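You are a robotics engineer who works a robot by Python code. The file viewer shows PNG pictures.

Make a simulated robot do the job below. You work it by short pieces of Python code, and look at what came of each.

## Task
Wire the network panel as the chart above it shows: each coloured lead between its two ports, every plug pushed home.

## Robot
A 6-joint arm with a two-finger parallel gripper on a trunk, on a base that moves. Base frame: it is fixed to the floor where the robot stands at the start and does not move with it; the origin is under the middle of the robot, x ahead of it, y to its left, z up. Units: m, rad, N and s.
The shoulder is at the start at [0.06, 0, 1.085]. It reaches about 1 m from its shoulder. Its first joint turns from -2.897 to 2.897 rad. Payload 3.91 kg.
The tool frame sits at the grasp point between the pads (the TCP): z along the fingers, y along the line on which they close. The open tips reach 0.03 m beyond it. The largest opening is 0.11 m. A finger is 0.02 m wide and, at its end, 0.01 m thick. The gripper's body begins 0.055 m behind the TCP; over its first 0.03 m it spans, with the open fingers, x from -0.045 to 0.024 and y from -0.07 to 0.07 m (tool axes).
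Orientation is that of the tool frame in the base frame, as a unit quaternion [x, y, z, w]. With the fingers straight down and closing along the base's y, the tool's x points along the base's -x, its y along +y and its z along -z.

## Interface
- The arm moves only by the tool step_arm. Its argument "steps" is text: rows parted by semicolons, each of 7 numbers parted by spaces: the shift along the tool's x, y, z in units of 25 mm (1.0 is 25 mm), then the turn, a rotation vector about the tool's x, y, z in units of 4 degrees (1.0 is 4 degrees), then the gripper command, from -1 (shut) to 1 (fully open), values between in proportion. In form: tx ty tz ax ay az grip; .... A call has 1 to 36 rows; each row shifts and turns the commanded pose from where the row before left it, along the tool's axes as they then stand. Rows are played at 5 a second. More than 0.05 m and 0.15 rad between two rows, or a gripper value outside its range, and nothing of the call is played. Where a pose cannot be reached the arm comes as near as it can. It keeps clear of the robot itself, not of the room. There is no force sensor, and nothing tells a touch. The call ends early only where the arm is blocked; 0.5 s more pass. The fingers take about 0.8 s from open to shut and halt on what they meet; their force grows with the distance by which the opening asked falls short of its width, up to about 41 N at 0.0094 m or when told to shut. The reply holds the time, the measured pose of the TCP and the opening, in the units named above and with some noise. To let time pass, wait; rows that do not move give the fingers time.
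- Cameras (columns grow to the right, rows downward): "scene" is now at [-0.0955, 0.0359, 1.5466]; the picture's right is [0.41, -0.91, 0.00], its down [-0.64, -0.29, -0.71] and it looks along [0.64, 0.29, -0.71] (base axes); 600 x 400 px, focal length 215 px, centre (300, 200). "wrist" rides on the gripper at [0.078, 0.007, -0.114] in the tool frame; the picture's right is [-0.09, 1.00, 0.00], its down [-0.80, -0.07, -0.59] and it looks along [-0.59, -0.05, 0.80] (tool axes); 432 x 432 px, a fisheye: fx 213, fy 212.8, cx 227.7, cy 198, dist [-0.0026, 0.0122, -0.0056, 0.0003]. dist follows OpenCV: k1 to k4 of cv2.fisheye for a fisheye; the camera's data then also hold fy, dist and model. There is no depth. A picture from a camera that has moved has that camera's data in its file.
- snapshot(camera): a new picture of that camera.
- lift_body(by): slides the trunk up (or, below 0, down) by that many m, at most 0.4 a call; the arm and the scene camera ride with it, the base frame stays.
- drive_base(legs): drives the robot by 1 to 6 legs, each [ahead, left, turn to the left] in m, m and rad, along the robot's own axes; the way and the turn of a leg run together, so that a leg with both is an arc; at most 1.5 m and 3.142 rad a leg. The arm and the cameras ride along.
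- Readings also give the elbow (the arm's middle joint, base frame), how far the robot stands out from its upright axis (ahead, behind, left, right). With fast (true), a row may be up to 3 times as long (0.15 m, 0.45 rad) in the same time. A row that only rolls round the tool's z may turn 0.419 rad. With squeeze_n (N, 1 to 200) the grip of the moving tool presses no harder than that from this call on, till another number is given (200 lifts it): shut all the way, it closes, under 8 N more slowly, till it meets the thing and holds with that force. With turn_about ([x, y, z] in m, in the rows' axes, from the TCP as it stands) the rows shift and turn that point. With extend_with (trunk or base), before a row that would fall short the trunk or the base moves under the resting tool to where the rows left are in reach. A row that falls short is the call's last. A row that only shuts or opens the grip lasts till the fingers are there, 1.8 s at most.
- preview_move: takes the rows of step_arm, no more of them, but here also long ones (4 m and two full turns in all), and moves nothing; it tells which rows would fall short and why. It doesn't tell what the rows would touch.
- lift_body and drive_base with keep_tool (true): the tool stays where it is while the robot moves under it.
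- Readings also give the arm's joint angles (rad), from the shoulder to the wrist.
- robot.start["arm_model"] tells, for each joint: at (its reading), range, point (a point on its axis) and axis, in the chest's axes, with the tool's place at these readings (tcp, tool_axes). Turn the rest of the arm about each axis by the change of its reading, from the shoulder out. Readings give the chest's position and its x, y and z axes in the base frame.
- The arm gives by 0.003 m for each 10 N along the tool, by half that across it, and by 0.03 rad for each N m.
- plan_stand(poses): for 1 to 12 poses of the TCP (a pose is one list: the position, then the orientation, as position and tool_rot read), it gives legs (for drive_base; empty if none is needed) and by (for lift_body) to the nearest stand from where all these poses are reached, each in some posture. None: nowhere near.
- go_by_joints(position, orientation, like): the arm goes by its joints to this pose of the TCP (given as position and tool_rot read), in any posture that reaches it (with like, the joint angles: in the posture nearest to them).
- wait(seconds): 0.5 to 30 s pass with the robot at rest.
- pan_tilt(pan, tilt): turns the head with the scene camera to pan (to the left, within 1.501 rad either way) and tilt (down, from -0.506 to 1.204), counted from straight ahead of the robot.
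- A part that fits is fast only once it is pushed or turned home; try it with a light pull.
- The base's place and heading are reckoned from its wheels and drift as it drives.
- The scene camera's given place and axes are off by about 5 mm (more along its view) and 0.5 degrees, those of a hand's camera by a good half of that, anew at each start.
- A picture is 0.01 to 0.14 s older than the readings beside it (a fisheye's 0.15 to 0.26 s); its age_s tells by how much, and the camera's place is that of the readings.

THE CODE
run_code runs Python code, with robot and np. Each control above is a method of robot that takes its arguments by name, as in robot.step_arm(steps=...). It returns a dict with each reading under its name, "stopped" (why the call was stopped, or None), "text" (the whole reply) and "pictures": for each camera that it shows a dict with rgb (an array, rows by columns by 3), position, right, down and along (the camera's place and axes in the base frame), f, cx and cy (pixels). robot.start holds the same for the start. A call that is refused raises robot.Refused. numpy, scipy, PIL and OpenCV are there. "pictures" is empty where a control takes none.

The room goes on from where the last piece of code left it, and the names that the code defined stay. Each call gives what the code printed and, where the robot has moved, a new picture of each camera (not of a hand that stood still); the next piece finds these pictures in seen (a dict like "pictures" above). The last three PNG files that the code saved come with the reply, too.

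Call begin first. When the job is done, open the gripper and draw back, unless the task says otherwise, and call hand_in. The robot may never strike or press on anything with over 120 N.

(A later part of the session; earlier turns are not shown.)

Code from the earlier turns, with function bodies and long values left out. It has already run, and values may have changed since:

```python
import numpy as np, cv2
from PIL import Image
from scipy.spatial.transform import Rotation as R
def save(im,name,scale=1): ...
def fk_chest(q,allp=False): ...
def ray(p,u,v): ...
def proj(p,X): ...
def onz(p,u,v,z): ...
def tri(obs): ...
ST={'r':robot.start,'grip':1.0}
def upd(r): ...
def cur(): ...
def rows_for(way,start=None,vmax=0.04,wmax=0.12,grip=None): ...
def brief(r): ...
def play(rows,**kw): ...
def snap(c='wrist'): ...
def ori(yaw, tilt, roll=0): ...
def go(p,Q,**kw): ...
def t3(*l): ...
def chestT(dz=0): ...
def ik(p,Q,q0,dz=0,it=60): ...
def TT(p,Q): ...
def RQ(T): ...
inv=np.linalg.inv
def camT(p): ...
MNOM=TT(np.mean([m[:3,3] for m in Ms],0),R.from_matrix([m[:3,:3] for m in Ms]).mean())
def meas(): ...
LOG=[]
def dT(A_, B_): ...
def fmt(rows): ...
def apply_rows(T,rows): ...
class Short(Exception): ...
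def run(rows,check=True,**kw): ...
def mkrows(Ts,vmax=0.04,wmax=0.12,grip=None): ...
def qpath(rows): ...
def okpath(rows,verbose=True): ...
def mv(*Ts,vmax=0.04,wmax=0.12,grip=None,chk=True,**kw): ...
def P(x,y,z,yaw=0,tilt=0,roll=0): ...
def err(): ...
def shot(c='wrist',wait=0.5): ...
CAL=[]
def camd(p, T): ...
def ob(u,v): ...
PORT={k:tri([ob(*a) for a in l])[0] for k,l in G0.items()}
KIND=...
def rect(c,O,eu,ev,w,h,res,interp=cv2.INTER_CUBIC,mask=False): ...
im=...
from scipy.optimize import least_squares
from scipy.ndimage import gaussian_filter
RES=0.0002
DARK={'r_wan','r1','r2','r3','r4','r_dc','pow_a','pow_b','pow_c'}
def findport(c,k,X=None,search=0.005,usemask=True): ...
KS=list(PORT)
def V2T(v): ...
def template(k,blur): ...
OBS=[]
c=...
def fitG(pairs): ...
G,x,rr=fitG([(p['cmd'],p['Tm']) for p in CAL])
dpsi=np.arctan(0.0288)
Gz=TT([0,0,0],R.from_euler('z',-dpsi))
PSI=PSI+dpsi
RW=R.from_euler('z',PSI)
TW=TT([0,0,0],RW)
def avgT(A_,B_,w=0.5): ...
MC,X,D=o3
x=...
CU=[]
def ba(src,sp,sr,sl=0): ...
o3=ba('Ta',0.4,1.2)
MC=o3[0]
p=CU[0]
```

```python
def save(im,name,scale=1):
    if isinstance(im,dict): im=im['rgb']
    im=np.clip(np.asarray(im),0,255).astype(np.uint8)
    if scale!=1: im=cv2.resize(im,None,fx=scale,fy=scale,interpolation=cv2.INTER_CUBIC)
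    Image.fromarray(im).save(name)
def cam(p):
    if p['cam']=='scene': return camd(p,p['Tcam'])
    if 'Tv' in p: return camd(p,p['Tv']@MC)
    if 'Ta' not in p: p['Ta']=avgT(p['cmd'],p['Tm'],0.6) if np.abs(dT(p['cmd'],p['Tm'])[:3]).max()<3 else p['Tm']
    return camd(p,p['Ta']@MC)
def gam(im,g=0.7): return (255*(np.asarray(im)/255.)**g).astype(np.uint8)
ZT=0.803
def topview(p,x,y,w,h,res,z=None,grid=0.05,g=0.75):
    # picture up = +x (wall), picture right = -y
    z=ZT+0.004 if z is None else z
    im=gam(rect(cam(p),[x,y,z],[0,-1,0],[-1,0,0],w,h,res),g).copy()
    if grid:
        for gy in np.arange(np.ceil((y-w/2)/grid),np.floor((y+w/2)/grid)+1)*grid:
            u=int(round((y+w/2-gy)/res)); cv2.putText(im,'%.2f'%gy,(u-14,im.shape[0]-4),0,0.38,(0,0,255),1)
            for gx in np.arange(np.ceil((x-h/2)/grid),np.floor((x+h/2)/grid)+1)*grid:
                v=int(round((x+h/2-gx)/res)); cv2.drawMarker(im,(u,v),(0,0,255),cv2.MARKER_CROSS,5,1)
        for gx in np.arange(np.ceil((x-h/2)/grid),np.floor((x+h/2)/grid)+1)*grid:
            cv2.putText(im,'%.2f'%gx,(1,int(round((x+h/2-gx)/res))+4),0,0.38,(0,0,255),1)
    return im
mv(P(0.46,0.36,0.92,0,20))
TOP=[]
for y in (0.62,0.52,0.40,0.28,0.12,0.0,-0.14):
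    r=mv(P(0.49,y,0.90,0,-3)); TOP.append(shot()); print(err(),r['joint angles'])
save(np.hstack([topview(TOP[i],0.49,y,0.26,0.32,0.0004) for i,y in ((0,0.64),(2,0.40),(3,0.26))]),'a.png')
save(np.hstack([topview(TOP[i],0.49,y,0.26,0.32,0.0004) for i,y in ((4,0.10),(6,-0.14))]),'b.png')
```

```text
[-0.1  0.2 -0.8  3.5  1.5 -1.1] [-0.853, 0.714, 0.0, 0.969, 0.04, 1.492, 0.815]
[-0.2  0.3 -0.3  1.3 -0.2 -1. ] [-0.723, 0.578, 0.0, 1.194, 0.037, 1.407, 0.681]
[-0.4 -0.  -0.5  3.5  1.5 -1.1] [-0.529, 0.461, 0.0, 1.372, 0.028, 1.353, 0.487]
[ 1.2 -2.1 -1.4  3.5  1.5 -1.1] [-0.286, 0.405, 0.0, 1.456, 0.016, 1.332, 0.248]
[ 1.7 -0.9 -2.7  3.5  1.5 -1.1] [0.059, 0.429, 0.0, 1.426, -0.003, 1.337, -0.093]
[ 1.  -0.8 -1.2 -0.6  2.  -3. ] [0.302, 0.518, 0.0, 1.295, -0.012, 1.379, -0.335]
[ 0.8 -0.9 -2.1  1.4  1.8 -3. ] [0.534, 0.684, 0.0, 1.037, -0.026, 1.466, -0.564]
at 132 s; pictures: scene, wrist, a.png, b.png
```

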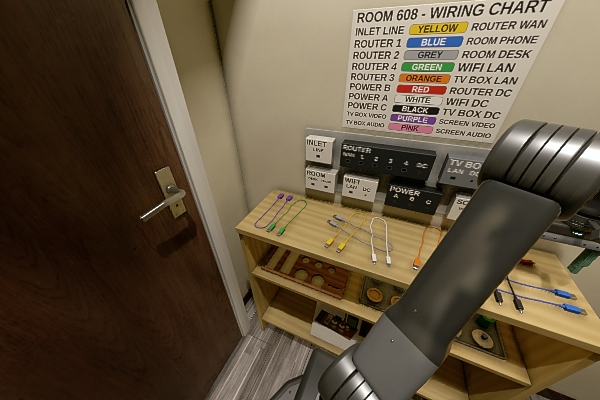

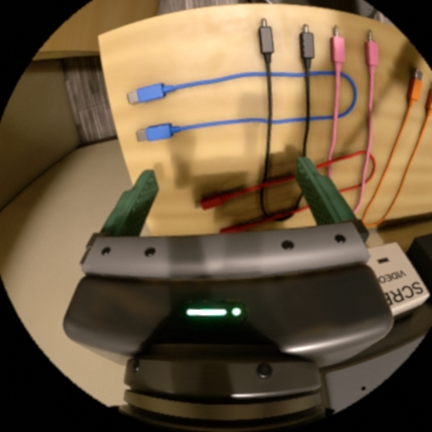

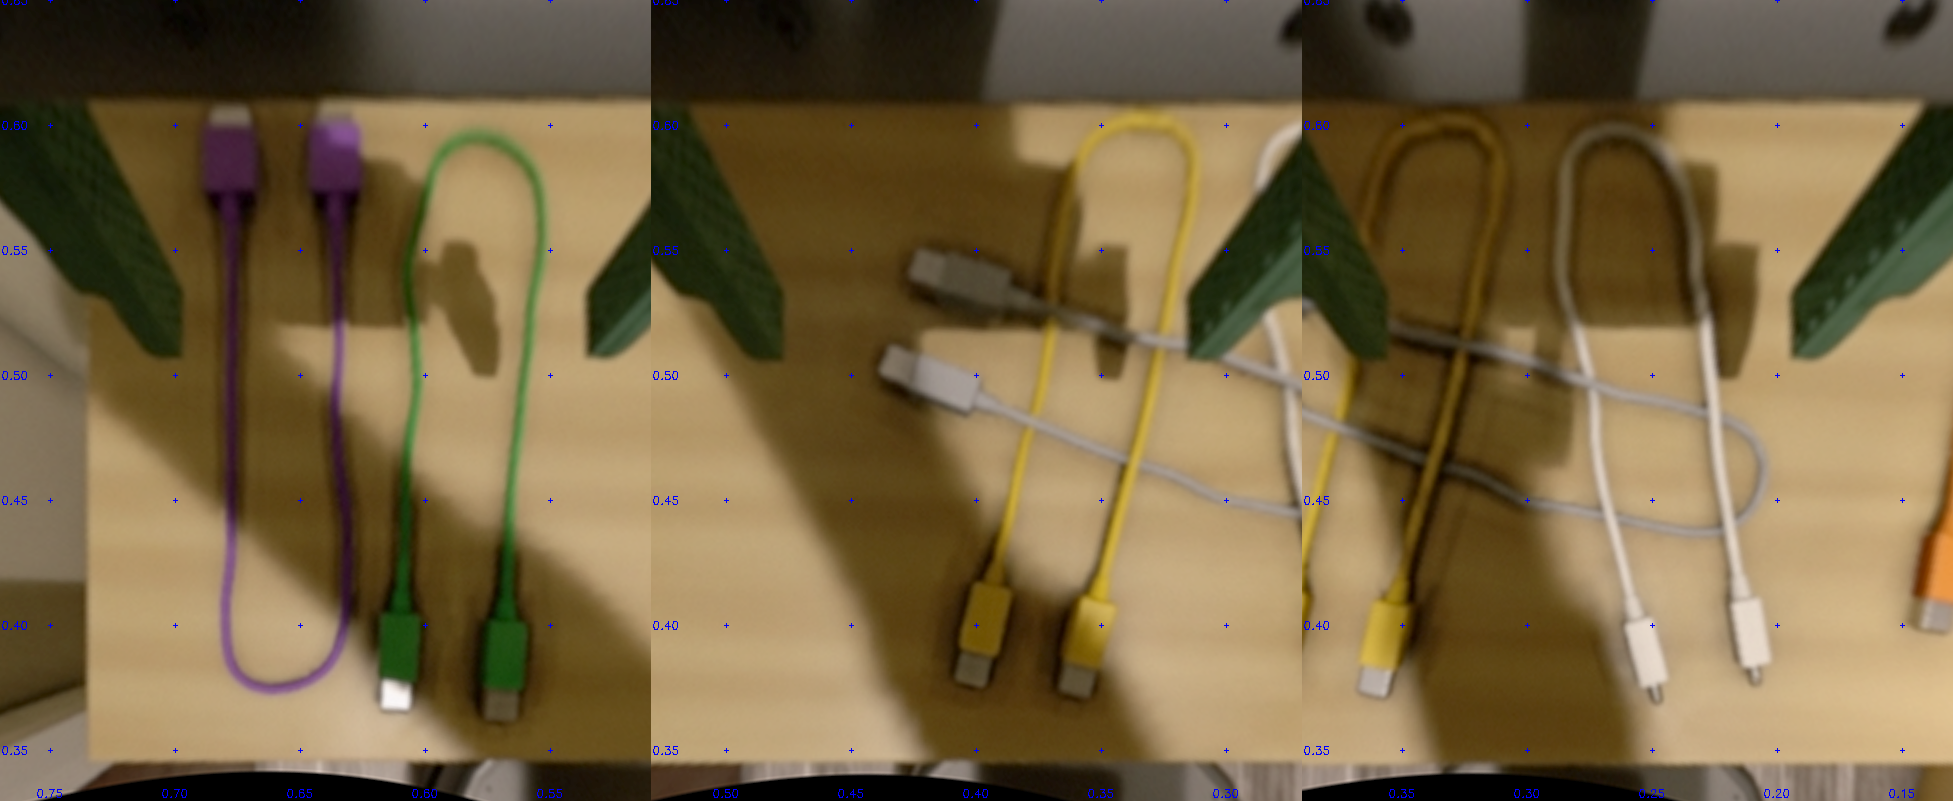

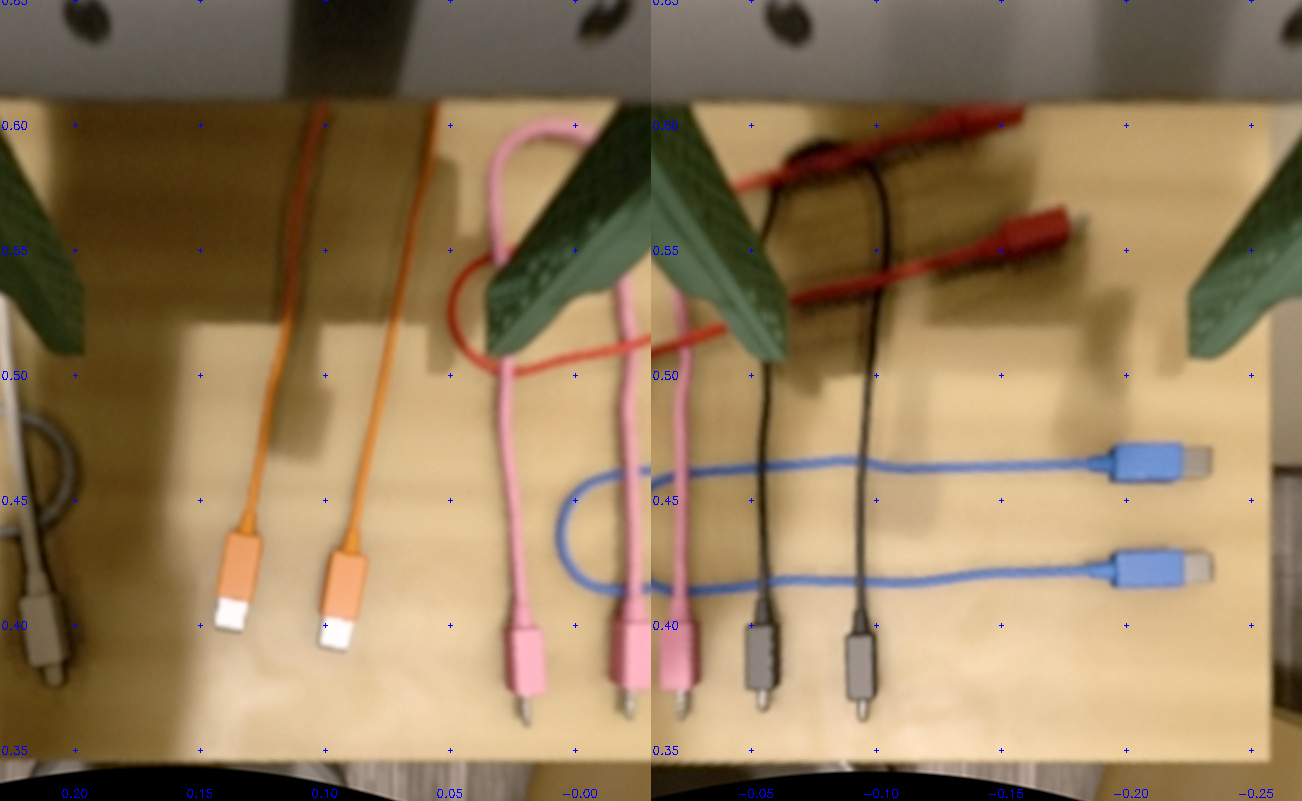

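```python
S=shot('scene',0); save(S['rgb'][0:150,340:570],'a.png',5)
def tipP(x,y,z,yaw=0,tilt=0,roll=0):
    T=P(x,y,z,yaw,tilt,roll); return T@TT([0,0,-0.03],np.eye(3))
print(inv(TW)@chestT())
for zc in (0.84,0.78,0.72):
  dz=zc-0.841; print('chest',zc)
  for nm,a in [('vert',(0.39,0.22,0.805,0,0)),('vert up',(0.42,0.22,0.98,0,0)),('vert up far',(0.45,0.6,0.98,0,0)),('rev15',(0.39,0.35,0.805,180,15)),('stage',(0.46,0.15,0.81,0,38)),('stage2',(0.42,0.15,0.81,0,38)),('pre low',(0.52,0.15,0.90,0,38)),('ins up',(0.58,0.15,1.02,0,38)),('high',(0.48,0.15,1.15,0,38)),('purple',(0.58,0.68,0.81,0,30))]:
    T=TW@tipP(*a); az=np.arctan2(a[1]-0.23,a[0])
    q,e=ik(T[:3,3],RQ(T),[-az,0.4,0,1.6,0,0.8,az-np.radians(a[3])],dz); print('  ',nm,q.round(2),round(e,4))
```

```text
[[ 0.9994  0.0348  0.0011 -0.0144]
 [-0.0348  0.9994 -0.0011  0.2284]
 [-0.0011  0.0011  1.      0.8401]
 [ 0.      0.      0.      1.    ]]
chest 0.84
   vert [-0.21  0.24  0.    1.87 -0.    1.03  0.18] 0.0
   vert up [-0.2   0.13  0.    1.45 -0.    1.55  0.16] 0.0
   vert up far [-0.9   0.55  0.    0.92 -0.    1.66  0.87] 0.0
   rev15 [-0.49  0.41  0.    1.65  0.11  1.32 -2.73] 0.0
   stage [ 0.    0.19  0.    2.08  0.1   0.21 -0.13] 0.0
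   stage2 [ 0.01  0.1   0.    2.17  0.12  0.21 -0.16] 0.0
   pre low [-0.01  0.16  0.    1.81  0.03  0.51 -0.05] 0.0
   ins up [-0.01  0.19  0.    1.42  0.02  0.87 -0.03] 0.0
   high [-0.   -0.04  0.    1.28  0.02  1.24 -0.03] 0.0
   purple [-0.96  0.84  0.    1.12 -0.53  0.92  1.19] 0.0
chest 0.78
   vert [-0.21  0.15  0.    1.77 -0.    1.22  0.18] 0.0
   vert up [-0.2   0.12  0.    1.3  -0.    1.72  0.16] 0.0
   vert up far [-0.9   0.56  0.    0.75 -0.    1.83  0.87] 0.0
   rev15 [-0.49  0.34  0.    1.56  0.11  1.48 -2.71] 0.0
   stage [ 0.    0.06  0.    1.99  0.05  0.42 -0.08] 0.0
   stage2 [ 0.01 -0.04  0.    2.08  0.06  0.44 -0.09] 0.0
   pre low [-0.01  0.09  0.    1.69  0.02  0.69 -0.04] 0.0
   ins up [-0.01  0.18  0.    1.27  0.01  1.03 -0.03] 0.0
   high [-0.   -0.    0.    1.08  0.02  1.4  -0.03] 0.0
   purple [-0.96  0.79  0.    1.03 -0.48  1.05  1.11] 0.0
chest 0.72
   vert [-0.21  0.09  0.    1.65 -0.    1.4   0.18] 0.0
   vert up [-0.2   0.14  0.    1.12 -0.    1.88  0.16] 0.0
   vert up far [-0.91  0.6   0.    0.52 -0.    2.02  0.87] 0.0
   rev15 [-0.49  0.28  0.    1.45  0.11  1.65 -2.69] 0.0
   stage [ 0.   -0.02  0.    1.88  0.03  0.62 -0.06] 0.0
   stage2 [ 0.01 -0.13  0.    1.96  0.04  0.65 -0.07] 0.0
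   pre low [-0.01  0.05  0.    1.56  0.02  0.87 -0.04] 0.0
   ins up [-0.01  0.18  0.    1.09  0.01  1.2  -0.02] 0.0
   high [-0.    0.06  0.    0.84  0.02  1.58 -0.02] 0.0
   purple [-0.96  0.75  0.    0.91 -0.45  1.18  1.04] 0.0
at 132 s; pictures: a.png
```

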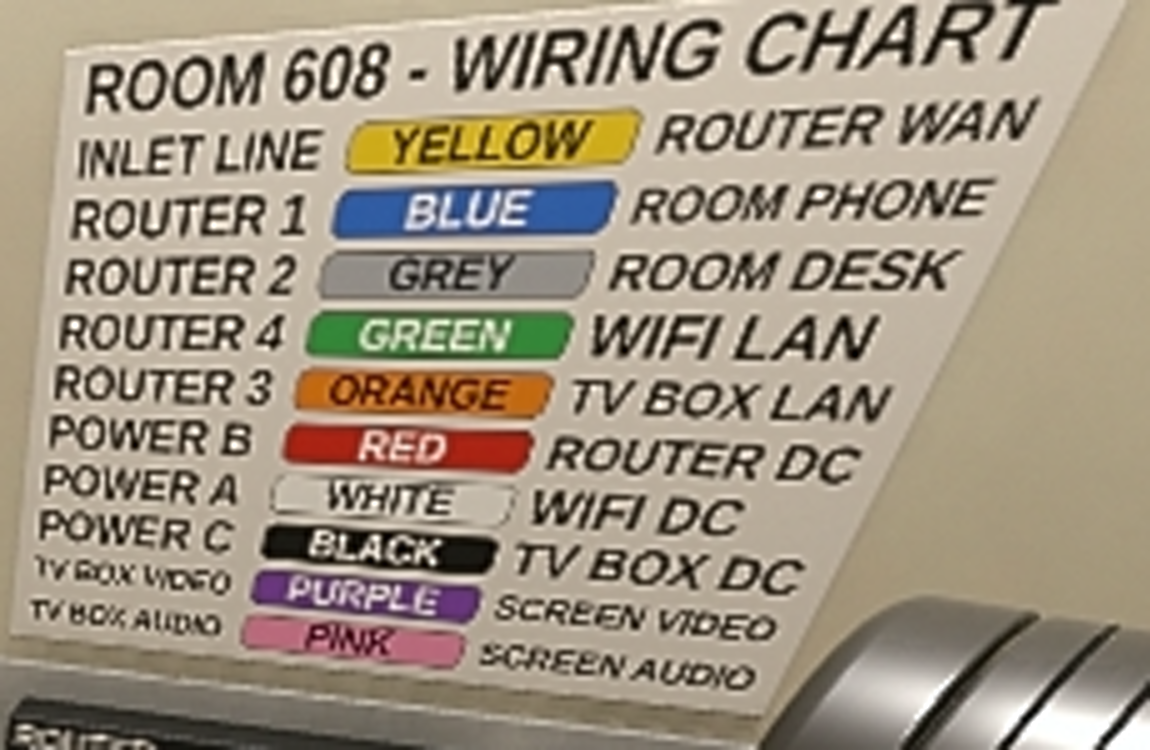

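```python
mv(P(0.40,0.0,1.05,0,20))
z0=ST['r']['chest position'][2]
r=upd(robot.lift_body(by=-0.06)); print(r['text']); ST['cmd'][2,3]-=0.06; print(err())
LOG.clear()
mv(P(0.38,0.3,1.05,0,20)); print(err())
mv(P(0.30,0.58,1.08,-50,20)); print(err(),ST['r']['joint angles'])
upd(robot.pan_tilt(pan=0.65,tilt=0.2))
S=shot('scene'); c=cam(S); T=ST['cmd']
im=gam(rect(c,(T@[0,0,-0.1,1])[:3],-T[:3,0],T[:3,2],0.3,0.34,0.0004),0.6).copy()
for gx in np.arange(-0.14,0.141,0.02):
    for gz in np.arange(-0.26,0.061,0.02): cv2.drawMarker(im,(int((0.15-gx)/0.0004),int((gz+0.27)/0.0004)),(255,0,0) if abs(gx)<1e-6 or abs(gz)<1e-6 else (0,0,255),cv2.MARKER_CROSS,4,1)
save(im,'a.png'); print(np.dot(T[:3,1],(T[:3,3]-c['position'])/np.linalg.norm(T[:3,3]-c['position'])))
```

```text
clock: 135.5
position: [0.3924, 0.0798, 0.9879]
tool_rot: [-0.098, 0.98, 0.016, 0.172]
opening: 0.11
joint angles: [0.461, 0.108, 0.0, 1.382, 0.162, 1.346, -0.504]
elbow: [-0.0074, 0.2316, 1.2153]
trunk travel left (down, up): [-0.195, 0.345]
robot x, y, heading: [-0.0655, 0.2224, 0.167]
stands out: [0.447, 0.28, 0.28, 0.287]
chest position: [-0.0605, 0.2211, 0.7788]
chest axes: [[0.9858, 0.1677, -0.0002], [-0.1677, 0.9858, 0.0004], [0.0003, -0.0004, 1.0]]
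head pan, tilt: [0.45, 0.6]
[ 0.4 -1.1 -2.1 -2.3  1.8 -4.4]
[-1.  -0.8 -2.3 -0.9 -0.3 -2.1]
path problem [-1.27 -0.09  0.    0.94 -0.36  1.53  0.75  0.  ] [-0.7   0.35  0.    1.44 -0.24  2.01  1.99  0.  ]
Traceback (most recent call last):
  File "code23", line 7, in <module>
    mv(P(0.30,0.58,1.08,-50,20)); print(err(),ST['r']['joint angles'])
    ~~^^^^^^^^^^^^^^^^^^^^^^^^^^
  File "code13", line 47, in mv
    if chk and not okpath(rows): raise Short()
                                 ^^^^^^^^^^^^^
Short
at 138 s; pictures: scene, wrist
```

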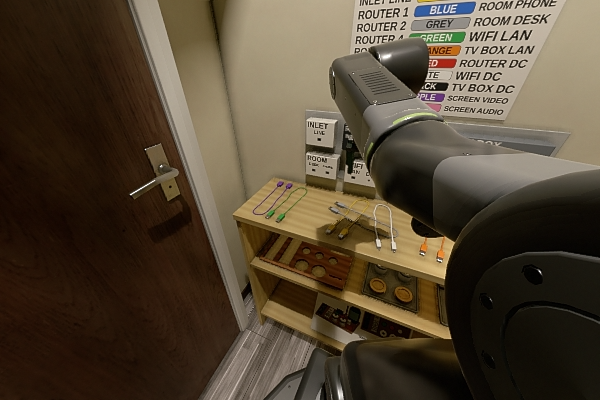

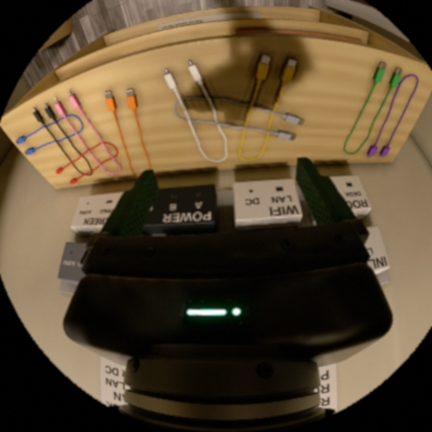

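```python
mv(P(0.24,0.50,1.0,-52,5)); print(err(),ST['r']['joint angles'])
upd(robot.pan_tilt(pan=0.65,tilt=0.2))
S=shot('scene'); c=cam(S); T=ST['cmd']
im=gam(rect(c,(T@[0,0,-0.1,1])[:3],-T[:3,0],T[:3,2],0.3,0.34,0.0004),0.6).copy()
for gx in np.arange(-0.14,0.141,0.02):
    for gz in np.arange(-0.26,0.061,0.02): cv2.drawMarker(im,(int((0.15-gx)/0.0004),int((gz+0.27)/0.0004)),(255,0,0) if abs(gx)<1e-6 or abs(gz)<1e-6 else (0,0,255),cv2.MARKER_CROSS,4,1)
save(im,'a.png'); print(np.dot(T[:3,1],(T[:3,3]-c['position'])/np.linalg.norm(T[:3,3]-c['position'])))
```

```text
[-0.8 -1.3 -2.   0.9  1.8  5.6] [-1.223, 0.045, 0.0, 1.426, -0.077, 1.712, 2.082]
0.8012200524449624
at 142 s; pictures: scene, wrist, a.png
```

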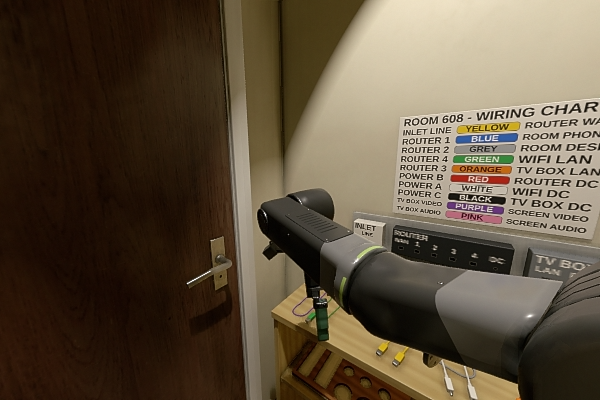

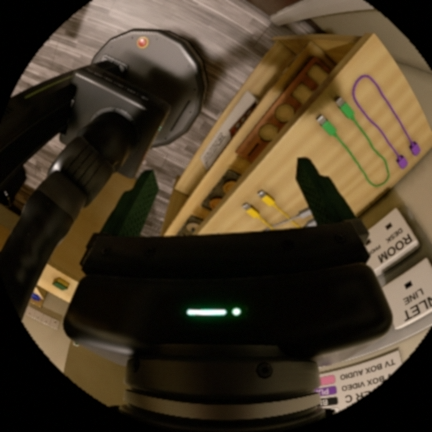

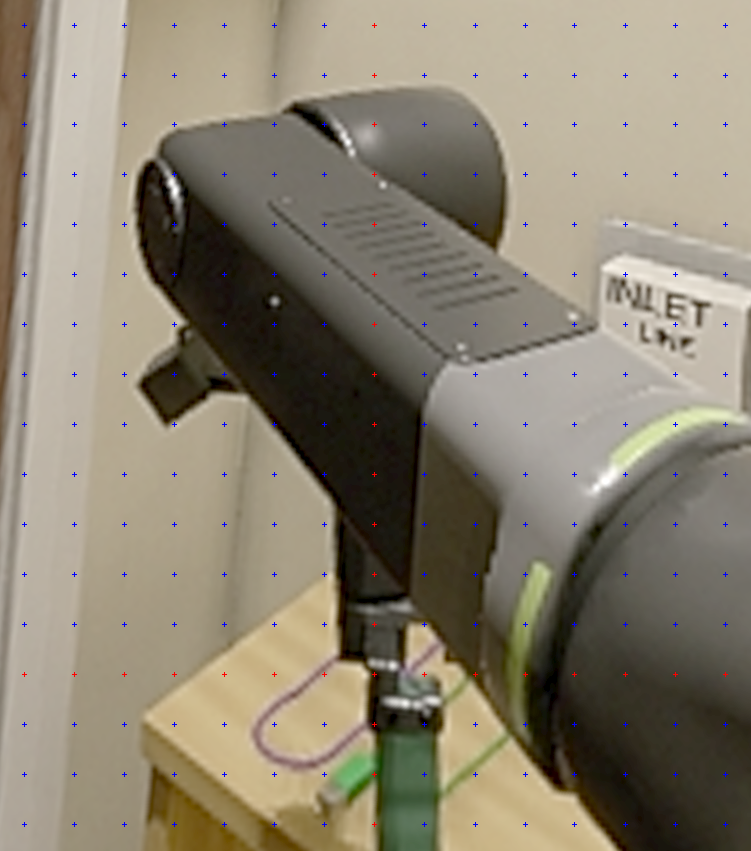

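```python
def gr(w): return float(np.clip(2*w/0.11-1,-1,1))
def setgrip(w,**kw): return run([[0,0,0,0,0,0,gr(w)]],**kw)
mv(P(0.38,0.48,0.98,0,0)); mv(P(0.42,0.49,0.90,0,0))
G_,x_,rr=fitG([(a,b) for a,b,_ in LOG]); print(len(LOG),x_)
ST['cmd'][2,3]-=0.0015
r=setgrip(0); print(r['opening']); pc=shot()
mv(tipP(0.42,0.49,0.82))
for z in np.arange(0.812,0.793,-0.001):
    r=mv(tipP(0.42,0.49,z)); e=err(); print(round(z,4),e)
    if e[2]>3.5: break
pt=shot()
mv(tipP(0.42,0.49,0.83))
save(np.hstack([gam(pc['rgb'][130:260,160:300]),gam(pt['rgb'][130:260,160:300])]),'a.png',5)
```

```text
4 [ 0.0653 -1.2932 -2.5207  0.8399  0.8484  2.8067]
0.0005
0.812 [ 0.3 -0.9 -0.6 -1.6  4.2  3. ]
0.811 [-0.1 -0.8 -0.  -1.8  2.2  3. ]
0.81 [-1.2 -1.  -1.4 -1.6  4.2  3. ]
0.809 [ 0.  -0.4 -1.  -1.6  4.2  3. ]
0.808 [ 0.6 -0.4 -0.  -1.6  4.2  3. ]
0.807 [ 0.1 -0.3  0.5 -1.6  4.2  3. ]
0.806 [ 0.2 -0.7 -0.4 -1.6  4.2  3. ]
0.805 [-0.  -0.5  0.6 -1.6  4.2  3. ]
0.804 [-0.7 -0.5 -0.5 -1.6  4.2  3. ]
0.803 [-0.1 -0.4 -0.9 -1.6  4.2  3. ]
0.802 [ 0.5 -0.   0.6 -1.8  2.2  3. ]
0.801 [-0.8 -0.2  0.7 -1.8  2.2  3. ]
0.8 [-1.6 -1.4 -1.4 -1.8  2.2  3. ]
0.799 [-1.6 -1.4 -0.4 -1.8  2.2  3. ]
0.798 [-1.6 -1.5  0.6  0.  -0.   3. ]
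0.797 [-1.6 -1.5  1.6 -0.   0.   3. ]
0.796 [-1.6 -1.5  2.6  0.  -0.   3. ]
0.795 [-1.6 -1.5  3.6 -0.   0.   3. ]
at 158 s; pictures: scene, wrist, a.png
```

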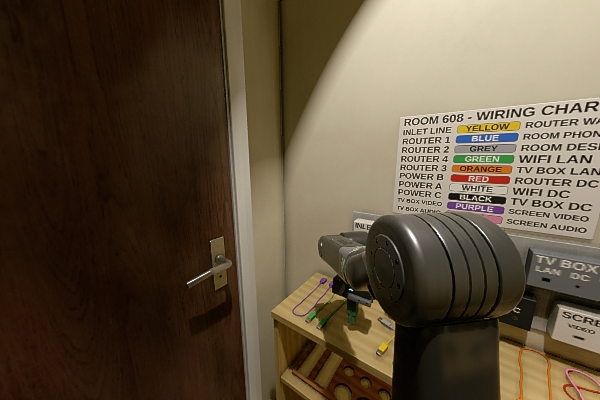

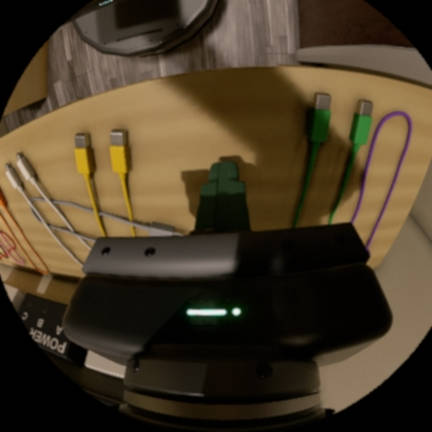

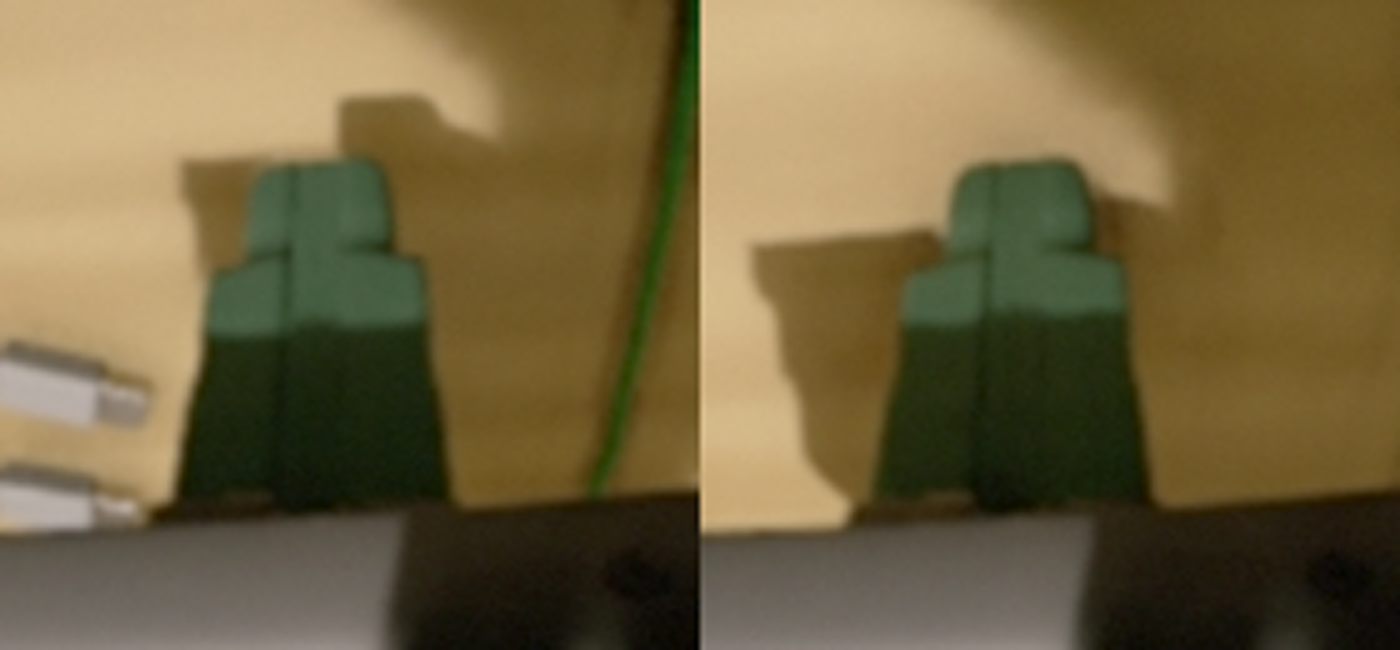

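```python
for nm,M in (('nom',MNOM),('cal',MC)):
    c=camd(pc,M)
    print(nm,[proj(c,X).round(1) for X in ([0.01,0,0.03],[0.01,-0.01,0.03],[0.01,0.01,0.03],[0.01,-0.055,0.03],[0.01,0.055,0.03],[-0.01,-0.055,0.03],[-0.01,0.055,0.03])])
po=TOP[2]
im=cv2.resize(gam(po['rgb'][140:250,110:340],0.6),None,fx=6,fy=6,interpolation=cv2.INTER_CUBIC)
for M,col in ((MNOM,(255,0,0)),(MC,(0,0,255))):
    c=camd(pc,M)
    for s in (-1,1):
        pts=np.array([[0.01,s*.055,-0.03],[0.01,s*.055,0.03],[-0.01,s*.055,0.03],[-0.01,s*.055,-0.02]])
        uv=(proj(c,pts)-[110,140]+0.5)*6-0.5
        cv2.polylines(im,[(uv*16).astype(np.int32)],False,col,1,cv2.LINE_AA,4)
save(im,'a.png')
# plane sweep: height of cable tops and the shelf between two top views
def sweep(p1,p2,x,y,w,h,zs):
    sc=[]
    for z in zs:
        a=rect(cam(p1),[x,y,z],[0,-1,0],[-1,0,0],w,h,0.0004).astype(np.float32); b=rect(cam(p2),[x,y,z],[0,-1,0],[-1,0,0],w,h,0.0004).astype(np.float32)
        f=lambda m:np.log(m[...,2]+5)-np.log(m[...,0]+5)
        a=f(a);b=f(b); a-=a.mean(); b-=b.mean(); sc.append((a*b).sum()/np.sqrt((a*a).sum()*(b*b).sum()))
    return zs[int(np.argmax(sc))],max(sc)
zs=np.arange(0.79,0.82,0.0002)
print('purple cable',sweep(TOP[0],TOP[1],0.45,0.655,0.07,0.06,zs))
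print('grey cable',sweep(TOP[3],TOP[4],0.46,0.205,0.03,0.03,zs))
print('blue cable',sweep(TOP[5],TOP[4],0.435,0.0,0.025,0.03,zs))
```

```text
nom [array([226.8, 157.1]), array([213.5, 158.2]), array([240.2, 156.1]), array([157. , 164.1]), array([298.7, 152.9]), array([163.1, 185.3]), array([296.7, 175.3])]
cal [array([222.6, 161. ]), array([209.4, 162.2]), array([236., 160.]), array([153.5, 168. ]), array([294.8, 156.6]), array([159.8, 188.8]), array([293. , 178.8])]
purple cable (np.float64(0.8023999999999987), np.float32(0.7330513))
grey cable (np.float64(0.8039999999999985), np.float32(0.7847913))
blue cable (np.float64(0.8025999999999986), np.float32(0.9574889))
at 158 s; pictures: a.png
```

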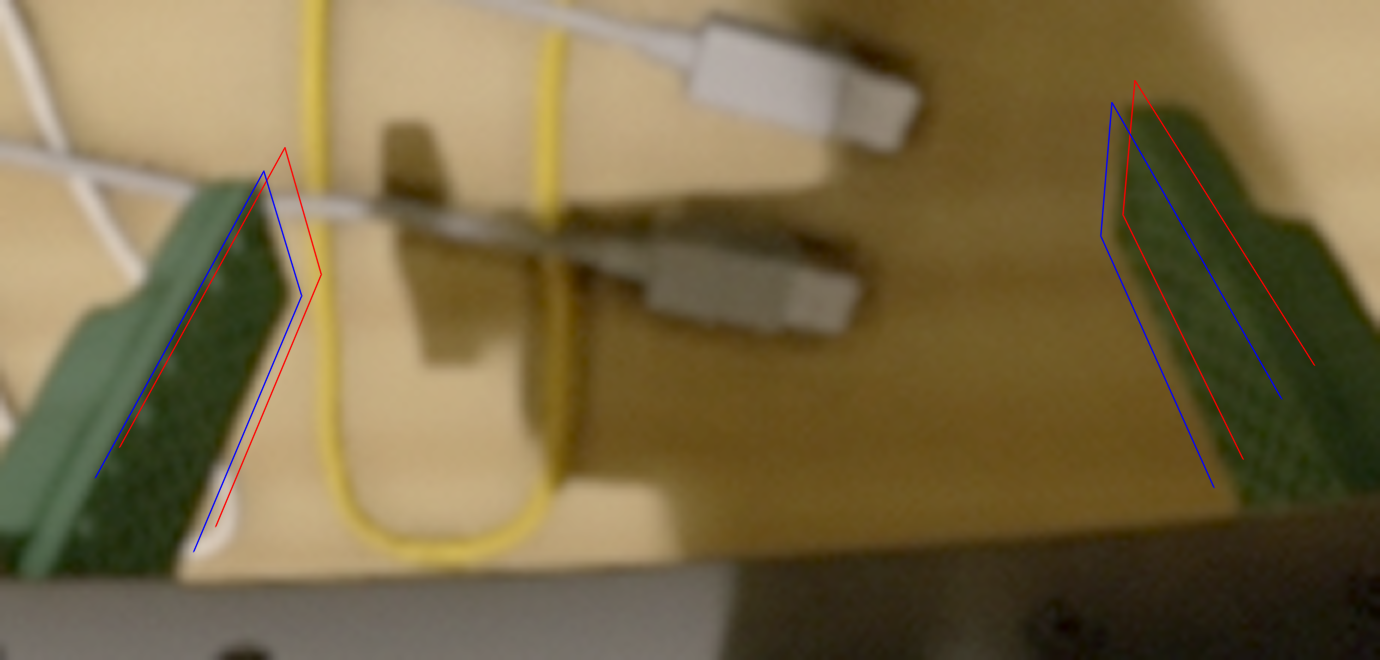

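```python
ZT=0.800
def camP(x,y,z,yaw,tilt):
    T=P(0,0,0,yaw,tilt); T[:3,3]=np.array([x,y,z])-T[:3,:3]@MC[:3,3]; return T
def lookP(x,y,yaw,back=0.065,h=0.072,tilt=42):
    a=np.radians(yaw); return camP(x-back*np.cos(a),y-back*np.sin(a),ZT+h,yaw,tilt)
def pview(p,X,fov=0.07,n=400,g=0.7):
    c=cam(p); d=np.asarray(X)-c['position']; d/=np.linalg.norm(d); eu=np.cross(d,[0,0,1.]); eu/=np.linalg.norm(eu); ev=np.cross(d,eu)
    im=rect(c,X,eu,ev,fov,fov*0.8,fov/n).astype(float); return gam(np.clip(im*235/np.percentile(im,99),0,255),g)
mv(P(0.42,0.45,0.90,0,20))
CU={}
for nm,(x,y,yaw) in dict(wh1=(0.385,0.21,-50),wh2=(0.385,0.21,50),pk1=(0.38,0.02,60),pk2=(0.38,0.02,0),bk=(0.38,-0.094,-50),bl=(0.423,-0.215,0)).items():
    try:
        T=lookP(x,y,yaw); mv(T); p=shot(); CU[nm]=(p,(x,y,ZT+0.006)); print(nm,err(),ST['r']['joint angles'])
    except Short: print('skip',nm)
t=[pview(p,X,n=500) for p,X in CU.values()]
while len(t)<6: t.append(t[0]*0)
save(np.vstack([np.hstack(t[:3]),np.hstack(t[3:])]),'a.png')
```

```text
wh1 [-0.2 -0.7  0.1  3.5 -0.9  0.5] [-0.248, 0.12, 0.0, 2.11, -0.981, 0.789, 1.766]
wh2 [ 1.1 -1.  -0.5  2.9 -2.   2. ] [0.063, 0.138, 0.0, 1.799, 0.784, 0.904, -1.379]
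pk1 [ 0.6 -1.6  0.2  0.1 -2.9 -1.7] [0.565, 0.346, 0.0, 1.559, 0.75, 1.37, -1.852]
pk2 [ 1.5 -0.6 -0.9 -0.2 -5.2  2.7] [0.492, 0.213, 0.0, 1.742, 0.625, 0.618, -0.942]
bk [ 1.2 -1.9 -1.9  0.4 -5.5  7.2] [0.597, 0.347, 0.0, 1.785, -0.503, 0.323, 0.658]
bl [ 1.9 -0.8 -1.8  2.4  2.8  3.6] [0.838, 0.632, 0.0, 1.14, 0.674, 0.967, -1.155]
at 177 s; pictures: scene, wrist, a.png
```

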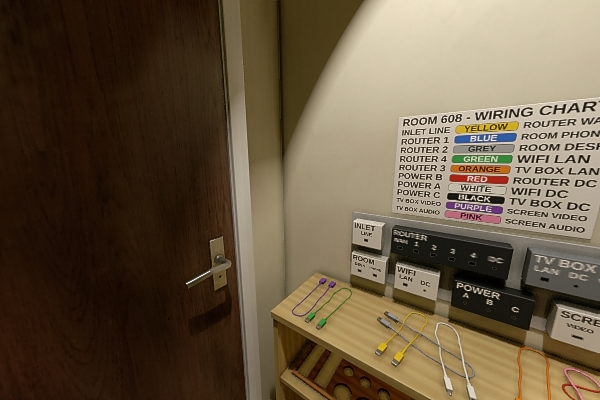

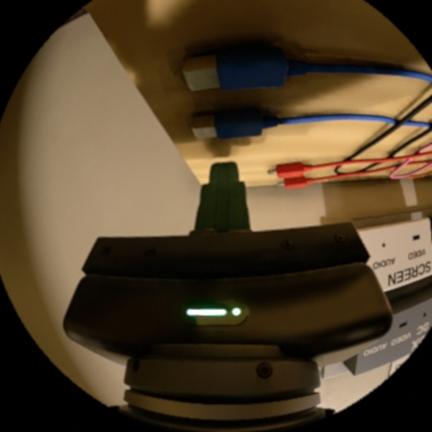

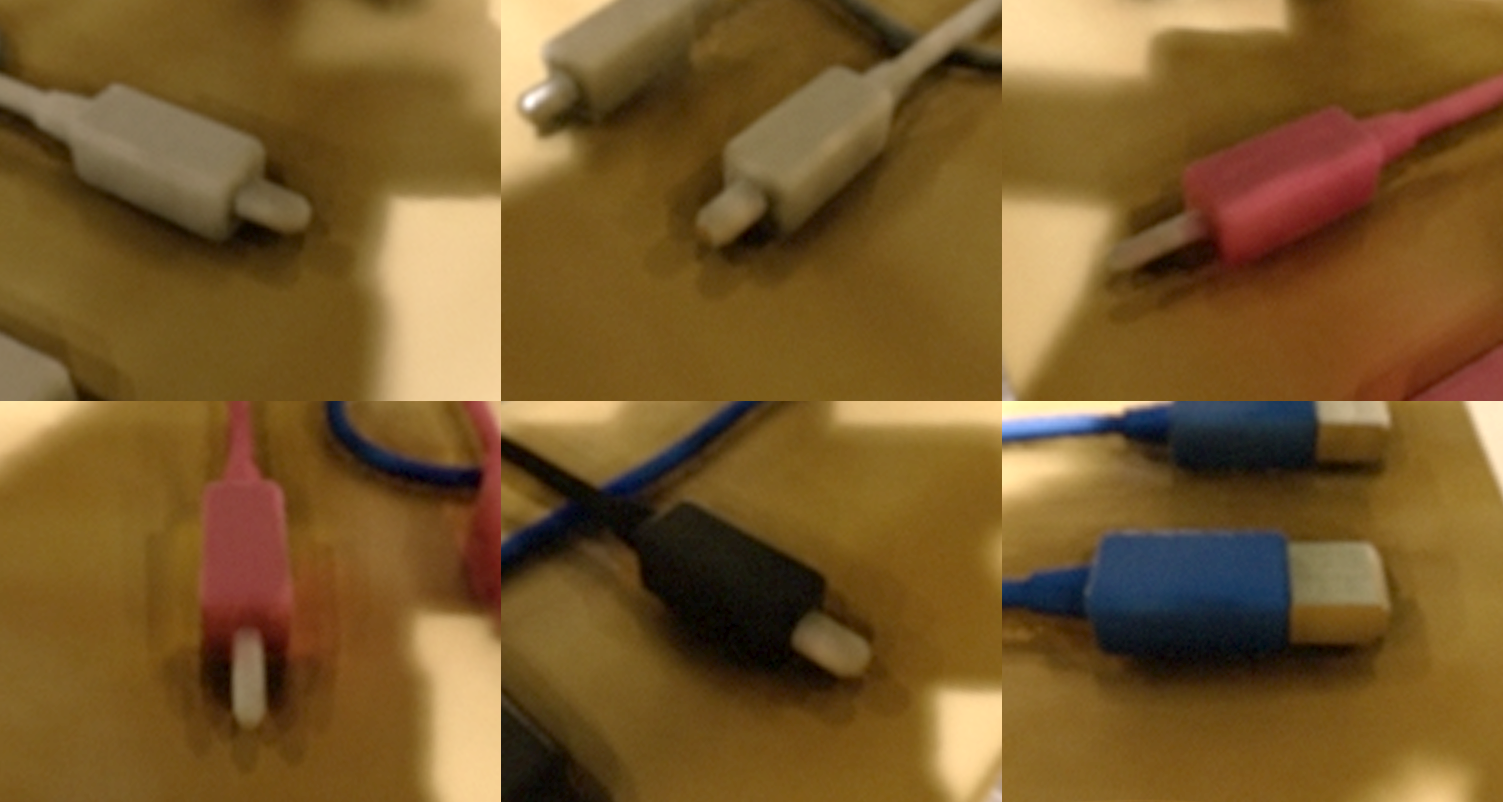

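```python
from scipy.optimize import minimize
from scipy.ndimage import map_coordinates
from scipy.spatial import ConvexHull
DIM={'rj':[27,14.5,11,13.5,11.7,8],'dc':[24,11,11,11,5.5,5.5],'jack':[26,11,11,14,3.8,3.8],'hdmi':[26,20,10,10,14,4.5]}
def box_edges(x0,x1,w,h,cpos):
    out=[]
    lo=np.array([x0,-w/2,-h/2]); hi=np.array([x1,w/2,h/2]); B_=[lo,hi]
    vis=lambda ax,s:(cpos[ax]<lo[ax]) if s==0 else (cpos[ax]>hi[ax])
    for ax in range(3):
        a,b=[i for i in range(3) if i!=ax]
        for sa in (0,1):
            for sb in (0,1):
                va,vb=vis(a,sa),vis(b,sb)
                if va or vb:
                    p=np.zeros(3); p[a]=B_[sa][a]; p[b]=B_[sb][b]; q=p.copy(); p[ax]=lo[ax]; q[ax]=hi[ax]; out.append((p,q,va and vb))
    return out
def hidden_by_box(pts,cpos,lo,hi):
    d=cpos-pts; 
    with np.errstate(divide='ignore',invalid='ignore'):
        t1=(lo-pts)/d; t2=(hi-pts)/d
    tn=np.minimum(t1,t2).max(1); tf=np.maximum(t1,t2).min(1)
    return (tf>tn+1e-4)&(tf>1e-3)&(tn<1)
def plug_pts(kind,Tp,cpos_w,dim=None,n=10):
    # returns list of polylines (world), part labels
    L,W,H,l,w,h=np.array(DIM[kind] if dim is None else dim)*1e-3
    cp=(inv(Tp)@np.r_[cpos_w,1])[:3]; t=np.linspace(0,1,n)[:,None]; out=[]
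    blo,bhi=np.array([-L,-W/2,-H/2]),np.array([0,W/2,H/2]); nlo,nhi=np.array([0,-w/2,-h/2]),np.array([l,w/2,h/2])
    for p,q,cr in box_edges(-L,0,W,H,cp):
        pts=p+(q-p)*t; out.append((pts,~hidden_by_box(pts,cp,nlo,nhi),'crease' if cr else 'body'))
    if kind in('rj','hdmi'):
        for p,q,cr in box_edges(0,l,w,h,cp):
            pts=p+(q-p)*t; out.append((pts,~hidden_by_box(pts,cp,blo,bhi),'ncrease' if cr else 'nose'))
    else:
        r=w/2; c0=np.array([l-r,0,0]); d=c0-cp; d/=np.linalg.norm(d); s=np.cross(d,[1,0,0]); s/=np.linalg.norm(s); f=np.cross(s,d); f*=np.sign(f[0])
        for sg in(-1,1):
            pts=sg*r*s+c0*t; out.append((pts,~hidden_by_box(pts,cp,blo,bhi),'nose'))
        pts=c0+r*(np.cos(t*np.pi)*s+np.sin(t*np.pi)*f); out.append((pts,~hidden_by_box(pts,cp,blo,bhi),'nose'))
    return [(pts@Tp[:3,:3].T+Tp[:3,3],v,lab) for pts,v,lab in out]
def plugT(x,y,yaw,z,pitch=0,roll=0): return TT([x,y,z],R.from_euler('ZYX',[yaw,pitch,roll],degrees=True))
def grads(p,sig=0.7):
    key='g%.1f'%sig
    if key not in p:
        f=np.log(p['rgb'].astype(np.float32)+12); f=np.dstack([f.mean(2)*0.7,(f[...,0]-f[...,1])*1.2,(f[...,1]-f[...,2])*1.2])
        p[key]=[gaussian_filter(f,(sig,sig,0),order=o) for o in((0,1,0),(1,0,0))]
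    return p[key]
def edge_score(p,c,lines,sig=0.7,wts={'body':1,'nose':1,'crease':0.5,'ncrease':0.3}):
    gx,gy=grads(p,sig); U=[];N=[];Wt=[]
    for pts,v,lab in lines:
        uv=proj(c,pts); t=np.gradient(uv,axis=0); ln=np.linalg.norm(t,axis=1); t/=ln[:,None]+1e-9
        U.append(uv[1:-1]); N.append(np.c_[t[:,1],-t[:,0]][1:-1]); Wt.append((v*wts.get(lab,0))[1:-1])
    U=np.vstack(U); N=np.vstack(N); Wt=np.concatenate(Wt)
    g=np.stack([map_coordinates(gx[...,k],U.T[::-1],order=1)*N[:,0]+map_coordinates(gy[...,k],U.T[::-1],order=1)*N[:,1] for k in range(3)],1)
    return (np.sqrt(np.linalg.norm(g,axis=1))*Wt).sum()/max(Wt.sum(),1)
def overlay(p,lines,X=None,fov=0.07,n=500,c=None,marks=(),g=0.7,asp=0.8,up=(0,0,1.)):
    c=cam(p) if c is None else c
    X=np.vstack([l[0] for l in lines]).mean(0) if X is None else np.asarray(X)
    d=X-c['position']; D_=np.linalg.norm(d); d/=D_; eu=np.cross(d,up); eu/=np.linalg.norm(eu); ev=np.cross(d,eu)
    im=rect(c,X,eu,ev,fov,fov*asp,fov/n).astype(float); im=gam(np.clip(im*235/np.percentile(im,98),0,255),g).copy()
    def pr(Y):
        e=np.asarray(Y)-c['position']; s=D_/(e@d); return np.stack([(e@eu)*s/(fov/n)+n/2,(e@ev)*s/(fov/n)+n*asp/2],-1)
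    for pts,v,lab in lines:
        for a,vv in zip(pr(pts),v):
            if vv: cv2.circle(im,tuple((a*16).astype(int)),14,(0,255,255),-1,cv2.LINE_AA,4)
    for Y,col in marks: cv2.drawMarker(im,tuple(np.round(pr(Y)).astype(int)),col,cv2.MARKER_CROSS,12,1)
    return im
def fitdims(kind,views,x0):
    def un(v): d=np.array(DIM[kind])+v[3:9]; 
    def mk(v):
        d=np.array(DIM[kind],float)+v[3:9]
        if kind in('dc','jack'): d[5]=d[4]; d[2]=d[1]
        return plugT(x0[0]+v[0]*1e-3,x0[1]+v[1]*1e-3,x0[2]+v[2],ZT+d[2]/2e3),d
    v=np.zeros(9+3*len(views))
    def cams(v): 
        cs=[]
        for i,p in enumerate(views):
            c=cam(p); c['position']=c['position']+v[9+3*i:12+3*i]*1e-3; cs.append(c)
        return cs
    for sig in(3,1.5,0.8):
        def f(v):
            Tp,d=mk(v); return -sum(edge_score(p,c,plug_pts(kind,Tp,c['position'],d),sig) for p,c in zip(views,cams(v)))+0.004*(v[9:]**2).sum()+(0.001 if sig<1 else 0.02)*(v[3:9]**2).sum()
        v=minimize(f,v,method='Powell',options=dict(xtol=0.03,ftol=1e-4,maxiter=6)).x
    Tp,d=mk(v); print(kind,d.round(1),Tp[:3,3],round(x0[2]+v[2],1),v[9:].round(1))
    return [overlay(p,plug_pts(kind,Tp,c['position'],d),c=c,fov=0.06,n=450) for p,c in zip(views,cams(v))]
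t=fitdims('dc',[CU['wh1'][0],CU['wh2'][0],TOP[3]],(0.385,0.211,187))
t2=fitdims('jack',[CU['pk1'][0],CU['pk2'][0],TOP[5]],(0.374,0.02,182))
t3=fitdims('rj',[CU['bl'][0],TOP[6],TOP[5]],(0.423,-0.221,-90))
save(np.vstack([np.hstack(t),np.hstack(t2),np.hstack(t3)]),'a.png')
```

```text
dc [26.5 11.4 11.4  9.9  5.9  5.9] [0.386  0.21   0.8057] 189.7 [-0.2  0.  -0.9  0.4 -0.5 -0.7  1.4  0.2 -0.1]
jack [26.4 11.5 11.5 13.7  4.   4. ] [0.3727 0.0202 0.8057] 182.4 [ 0.2 -0.2  0.2 -0.6 -0.1 -1.   0.9  0.6 -0.1]
rj [25.4 13.7 11.7 13.1 12.1  7.8] [ 0.4229 -0.2205  0.8058] -88.3 [-1.  -0.7 -1.   0.   0.4 -0.   0.9  0.4 -0.2]
at 177 s; pictures: a.png
```

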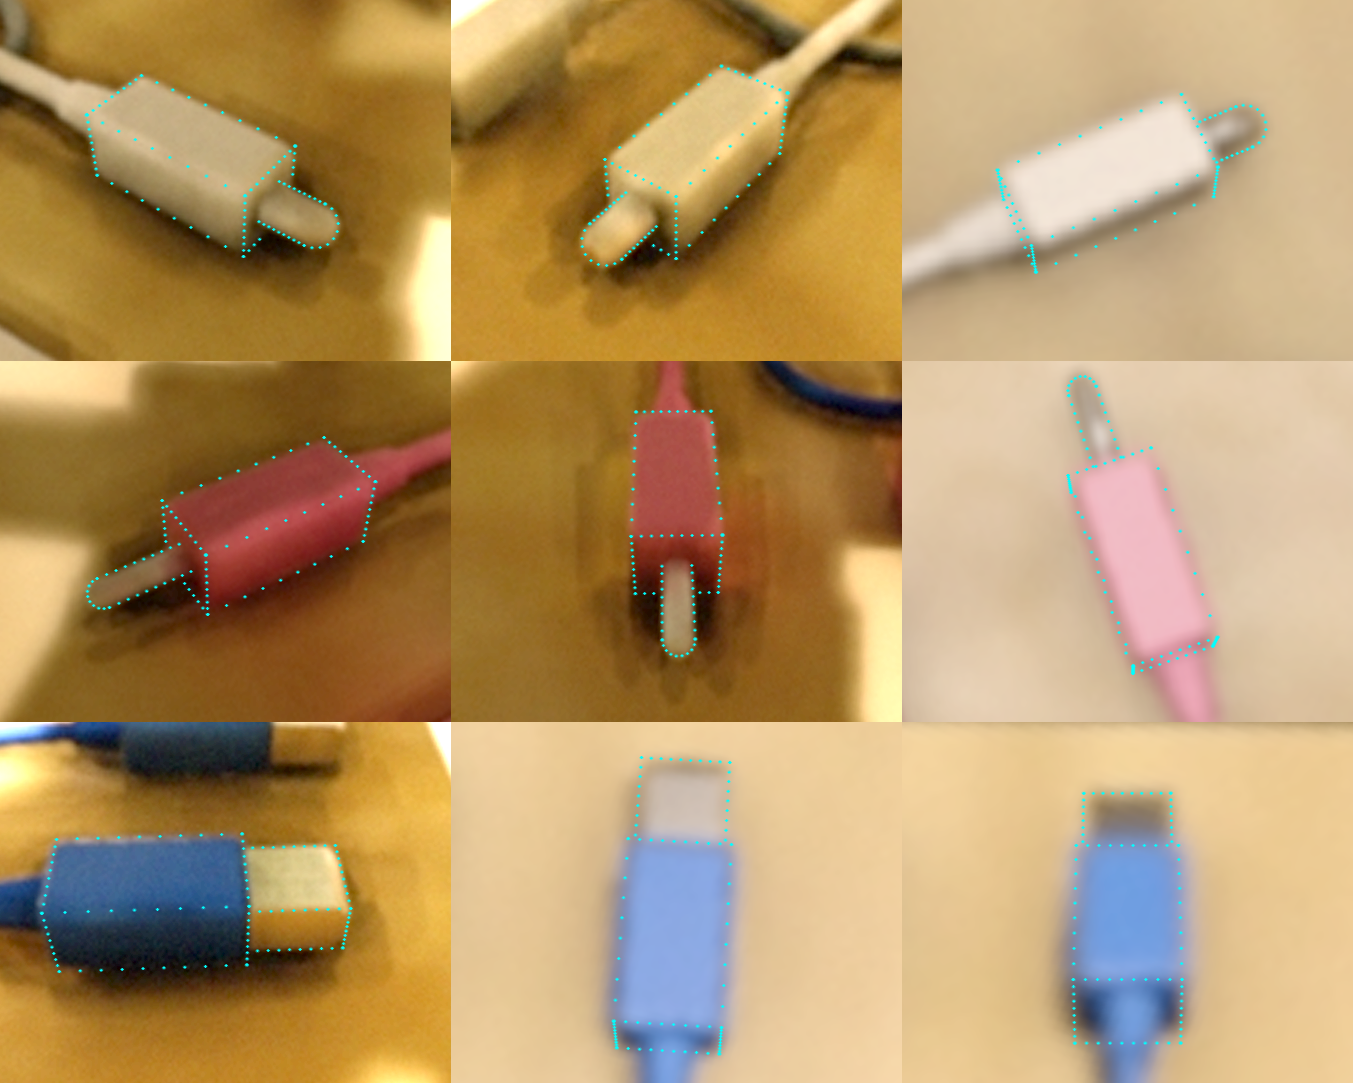

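```python
DIM={'rj':[26,14.6,11.8,13,11.8,8],'dc':[26,11.6,11.6,10,5.6,5.6],'jack':[26,11.6,11.6,14,3.9,3.9],'hdmi':[26,20,10,10,14,4.5]}
ST['yaw']=0.
def fpose(T=None):
    T=ST['cmd'] if T is None else T
    F=(T@[0,0,0.03,1])[:3]; y,r_,t=(RQ(T)*R.from_quat([0,1,0,0]).inv()).as_euler('ZXY',degrees=True)
    q=ST['r']['joint angles']; ref=np.degrees(-q[0]-q[6]-q[4]*np.cos(q[5]))
    y=y+360*np.round((ref-y)/360)
    return np.r_[F,y,-t,r_]
def fway(a,b,vmax,wmax):
    n=max(1,int(np.ceil(max((np.linalg.norm(b[:3]-a[:3])+0.03*np.radians(abs(b[4]-a[4])))/vmax,np.radians(np.linalg.norm(b[3:]-a[3:]))/wmax)-1e-9)))
    return [tipP(*(a+(b-a)*(i+1)/n)) for i in range(n)]
def frows(*ps,vmax=0.035,wmax=0.12,grip=None):
    a=fpose(); Ts=[]
    for b in ps:
        b=np.array([a[i] if (i>=len(b) or b[i] is None) else b[i] for i in range(6)],float); Ts+=fway(a,b,vmax,wmax); a=b
    return mkrows(Ts,0.049,0.149,None if grip is None else gr(grip))
def fgo(*ps,vmax=0.035,wmax=0.12,grip=None,**kw):
    rows=frows(*ps,vmax=vmax,wmax=wmax,grip=grip)
    if not okpath(rows): raise Short()
    return run(rows,**kw)
def q7at(x,y,z,yaw,tilt=0):
    T=TW@tipP(x,y,z,yaw,tilt); az=np.arctan2(y-0.16,x)
    return ik(T[:3,3],RQ(T),[-az,0.3,0,1.6,0,1.0,az-np.radians(yaw)])[0]
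def fitplug(kind,views,x,y,yaw,span=6,dyaw=12,free=False):
    z=ZT+DIM[kind][2]/2e3; cs=[cam(p) for p in views]
    def mk(v):
        a=np.radians(yaw+v[2]); a0=np.radians(yaw)   # turn about the body's middle
        cx=x-0.008*np.cos(a0)+v[0]*1e-3; cy=y-0.008*np.sin(a0)+v[1]*1e-3
        return cx+0.008*np.cos(a),cy+0.008*np.sin(a),yaw+v[2]
    def f(v,sig):
        Tp=plugT(*mk(v),z); return -sum(edge_score(p,c,plug_pts(kind,Tp,c['position']),sig) for p,c in zip(views,cs))
    g=[np.array([a,b,c_]) for a in np.linspace(-span,span,7) for b in np.linspace(-span,span,7) for c_ in np.linspace(-dyaw,dyaw,5)]
    g.sort(key=lambda v:f(v,1.2)); best=None
    for v in g[:4]:
        s=minimize(f,v,args=(0.8,),method='Nelder-Mead',options=dict(initial_simplex=v+np.vstack([np.zeros(3),np.diag([1,1,3.])]),xatol=0.03,fatol=1e-4))
        if best is None or s.fun<best.fun: best=s
    res=mk(best.x); Tp=plugT(*res,z)
    print('plug',np.round(res,4),'score',round(-best.fun/len(views),3))
    return np.array(res),np.hstack([overlay(p,plug_pts(kind,Tp,c['position']),fov=0.07,n=400,up=(np.cos(np.radians(yaw)),np.sin(np.radians(yaw)),1.)) for p,c in zip(views,cs)])
def mid(pl,b=0.013): a=np.radians(pl[2]); return pl[0]-b*np.cos(a),pl[1]-b*np.sin(a)
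print(fpose())
fgo((0.42,0.0,0.88,0,20),(0.42,0.22,0.88,0,0),grip=0.028)
p=shot(); print(err())
W1,im1=fitplug('dc',[p],0.386,0.210,189.7); W2,im2=fitplug('dc',[p],0.376,0.249,192.5)
save(np.hstack([im1,im2]),'a.png')
for yw in (-170,-160,190,180): print(yw,q7at(*mid(W1),0.81,yw),q7at(*mid(W2),0.81,yw))
```

```text
[ 0.5137 -0.2249  0.8202 -0.     42.      0.    ]
[ 1.5 -1.2  0.4  1.8 -2.2  3. ]
plug [  0.3866   0.2103 187.0557] score 0.364
plug [  0.379    0.2497 195.397 ] score 0.359
-170 [-0.1811  0.1714  0.      1.7353 -0.0013  1.2335  3.1139] [-0.3035  0.155   0.      1.7529 -0.0015  1.2324  3.2364]
-160 [-0.1811  0.1714  0.      1.7353 -0.0013  1.2335  2.9394] [-0.3035  0.155   0.      1.7529 -0.0015  1.2324  3.0618]
190 [-0.1811  0.1714  0.      1.7353 -0.0013  1.2335 -3.1693] [-0.3035  0.155   0.      1.7529 -0.0015  1.2324 -3.0468]
180 [-0.1811  0.1714  0.      1.7353 -0.0013  1.2335 -2.9948] [-0.3035  0.155   0.      1.7529 -0.0015  1.2324 -2.8723]
at 182 s; pictures: scene, wrist, a.png
```

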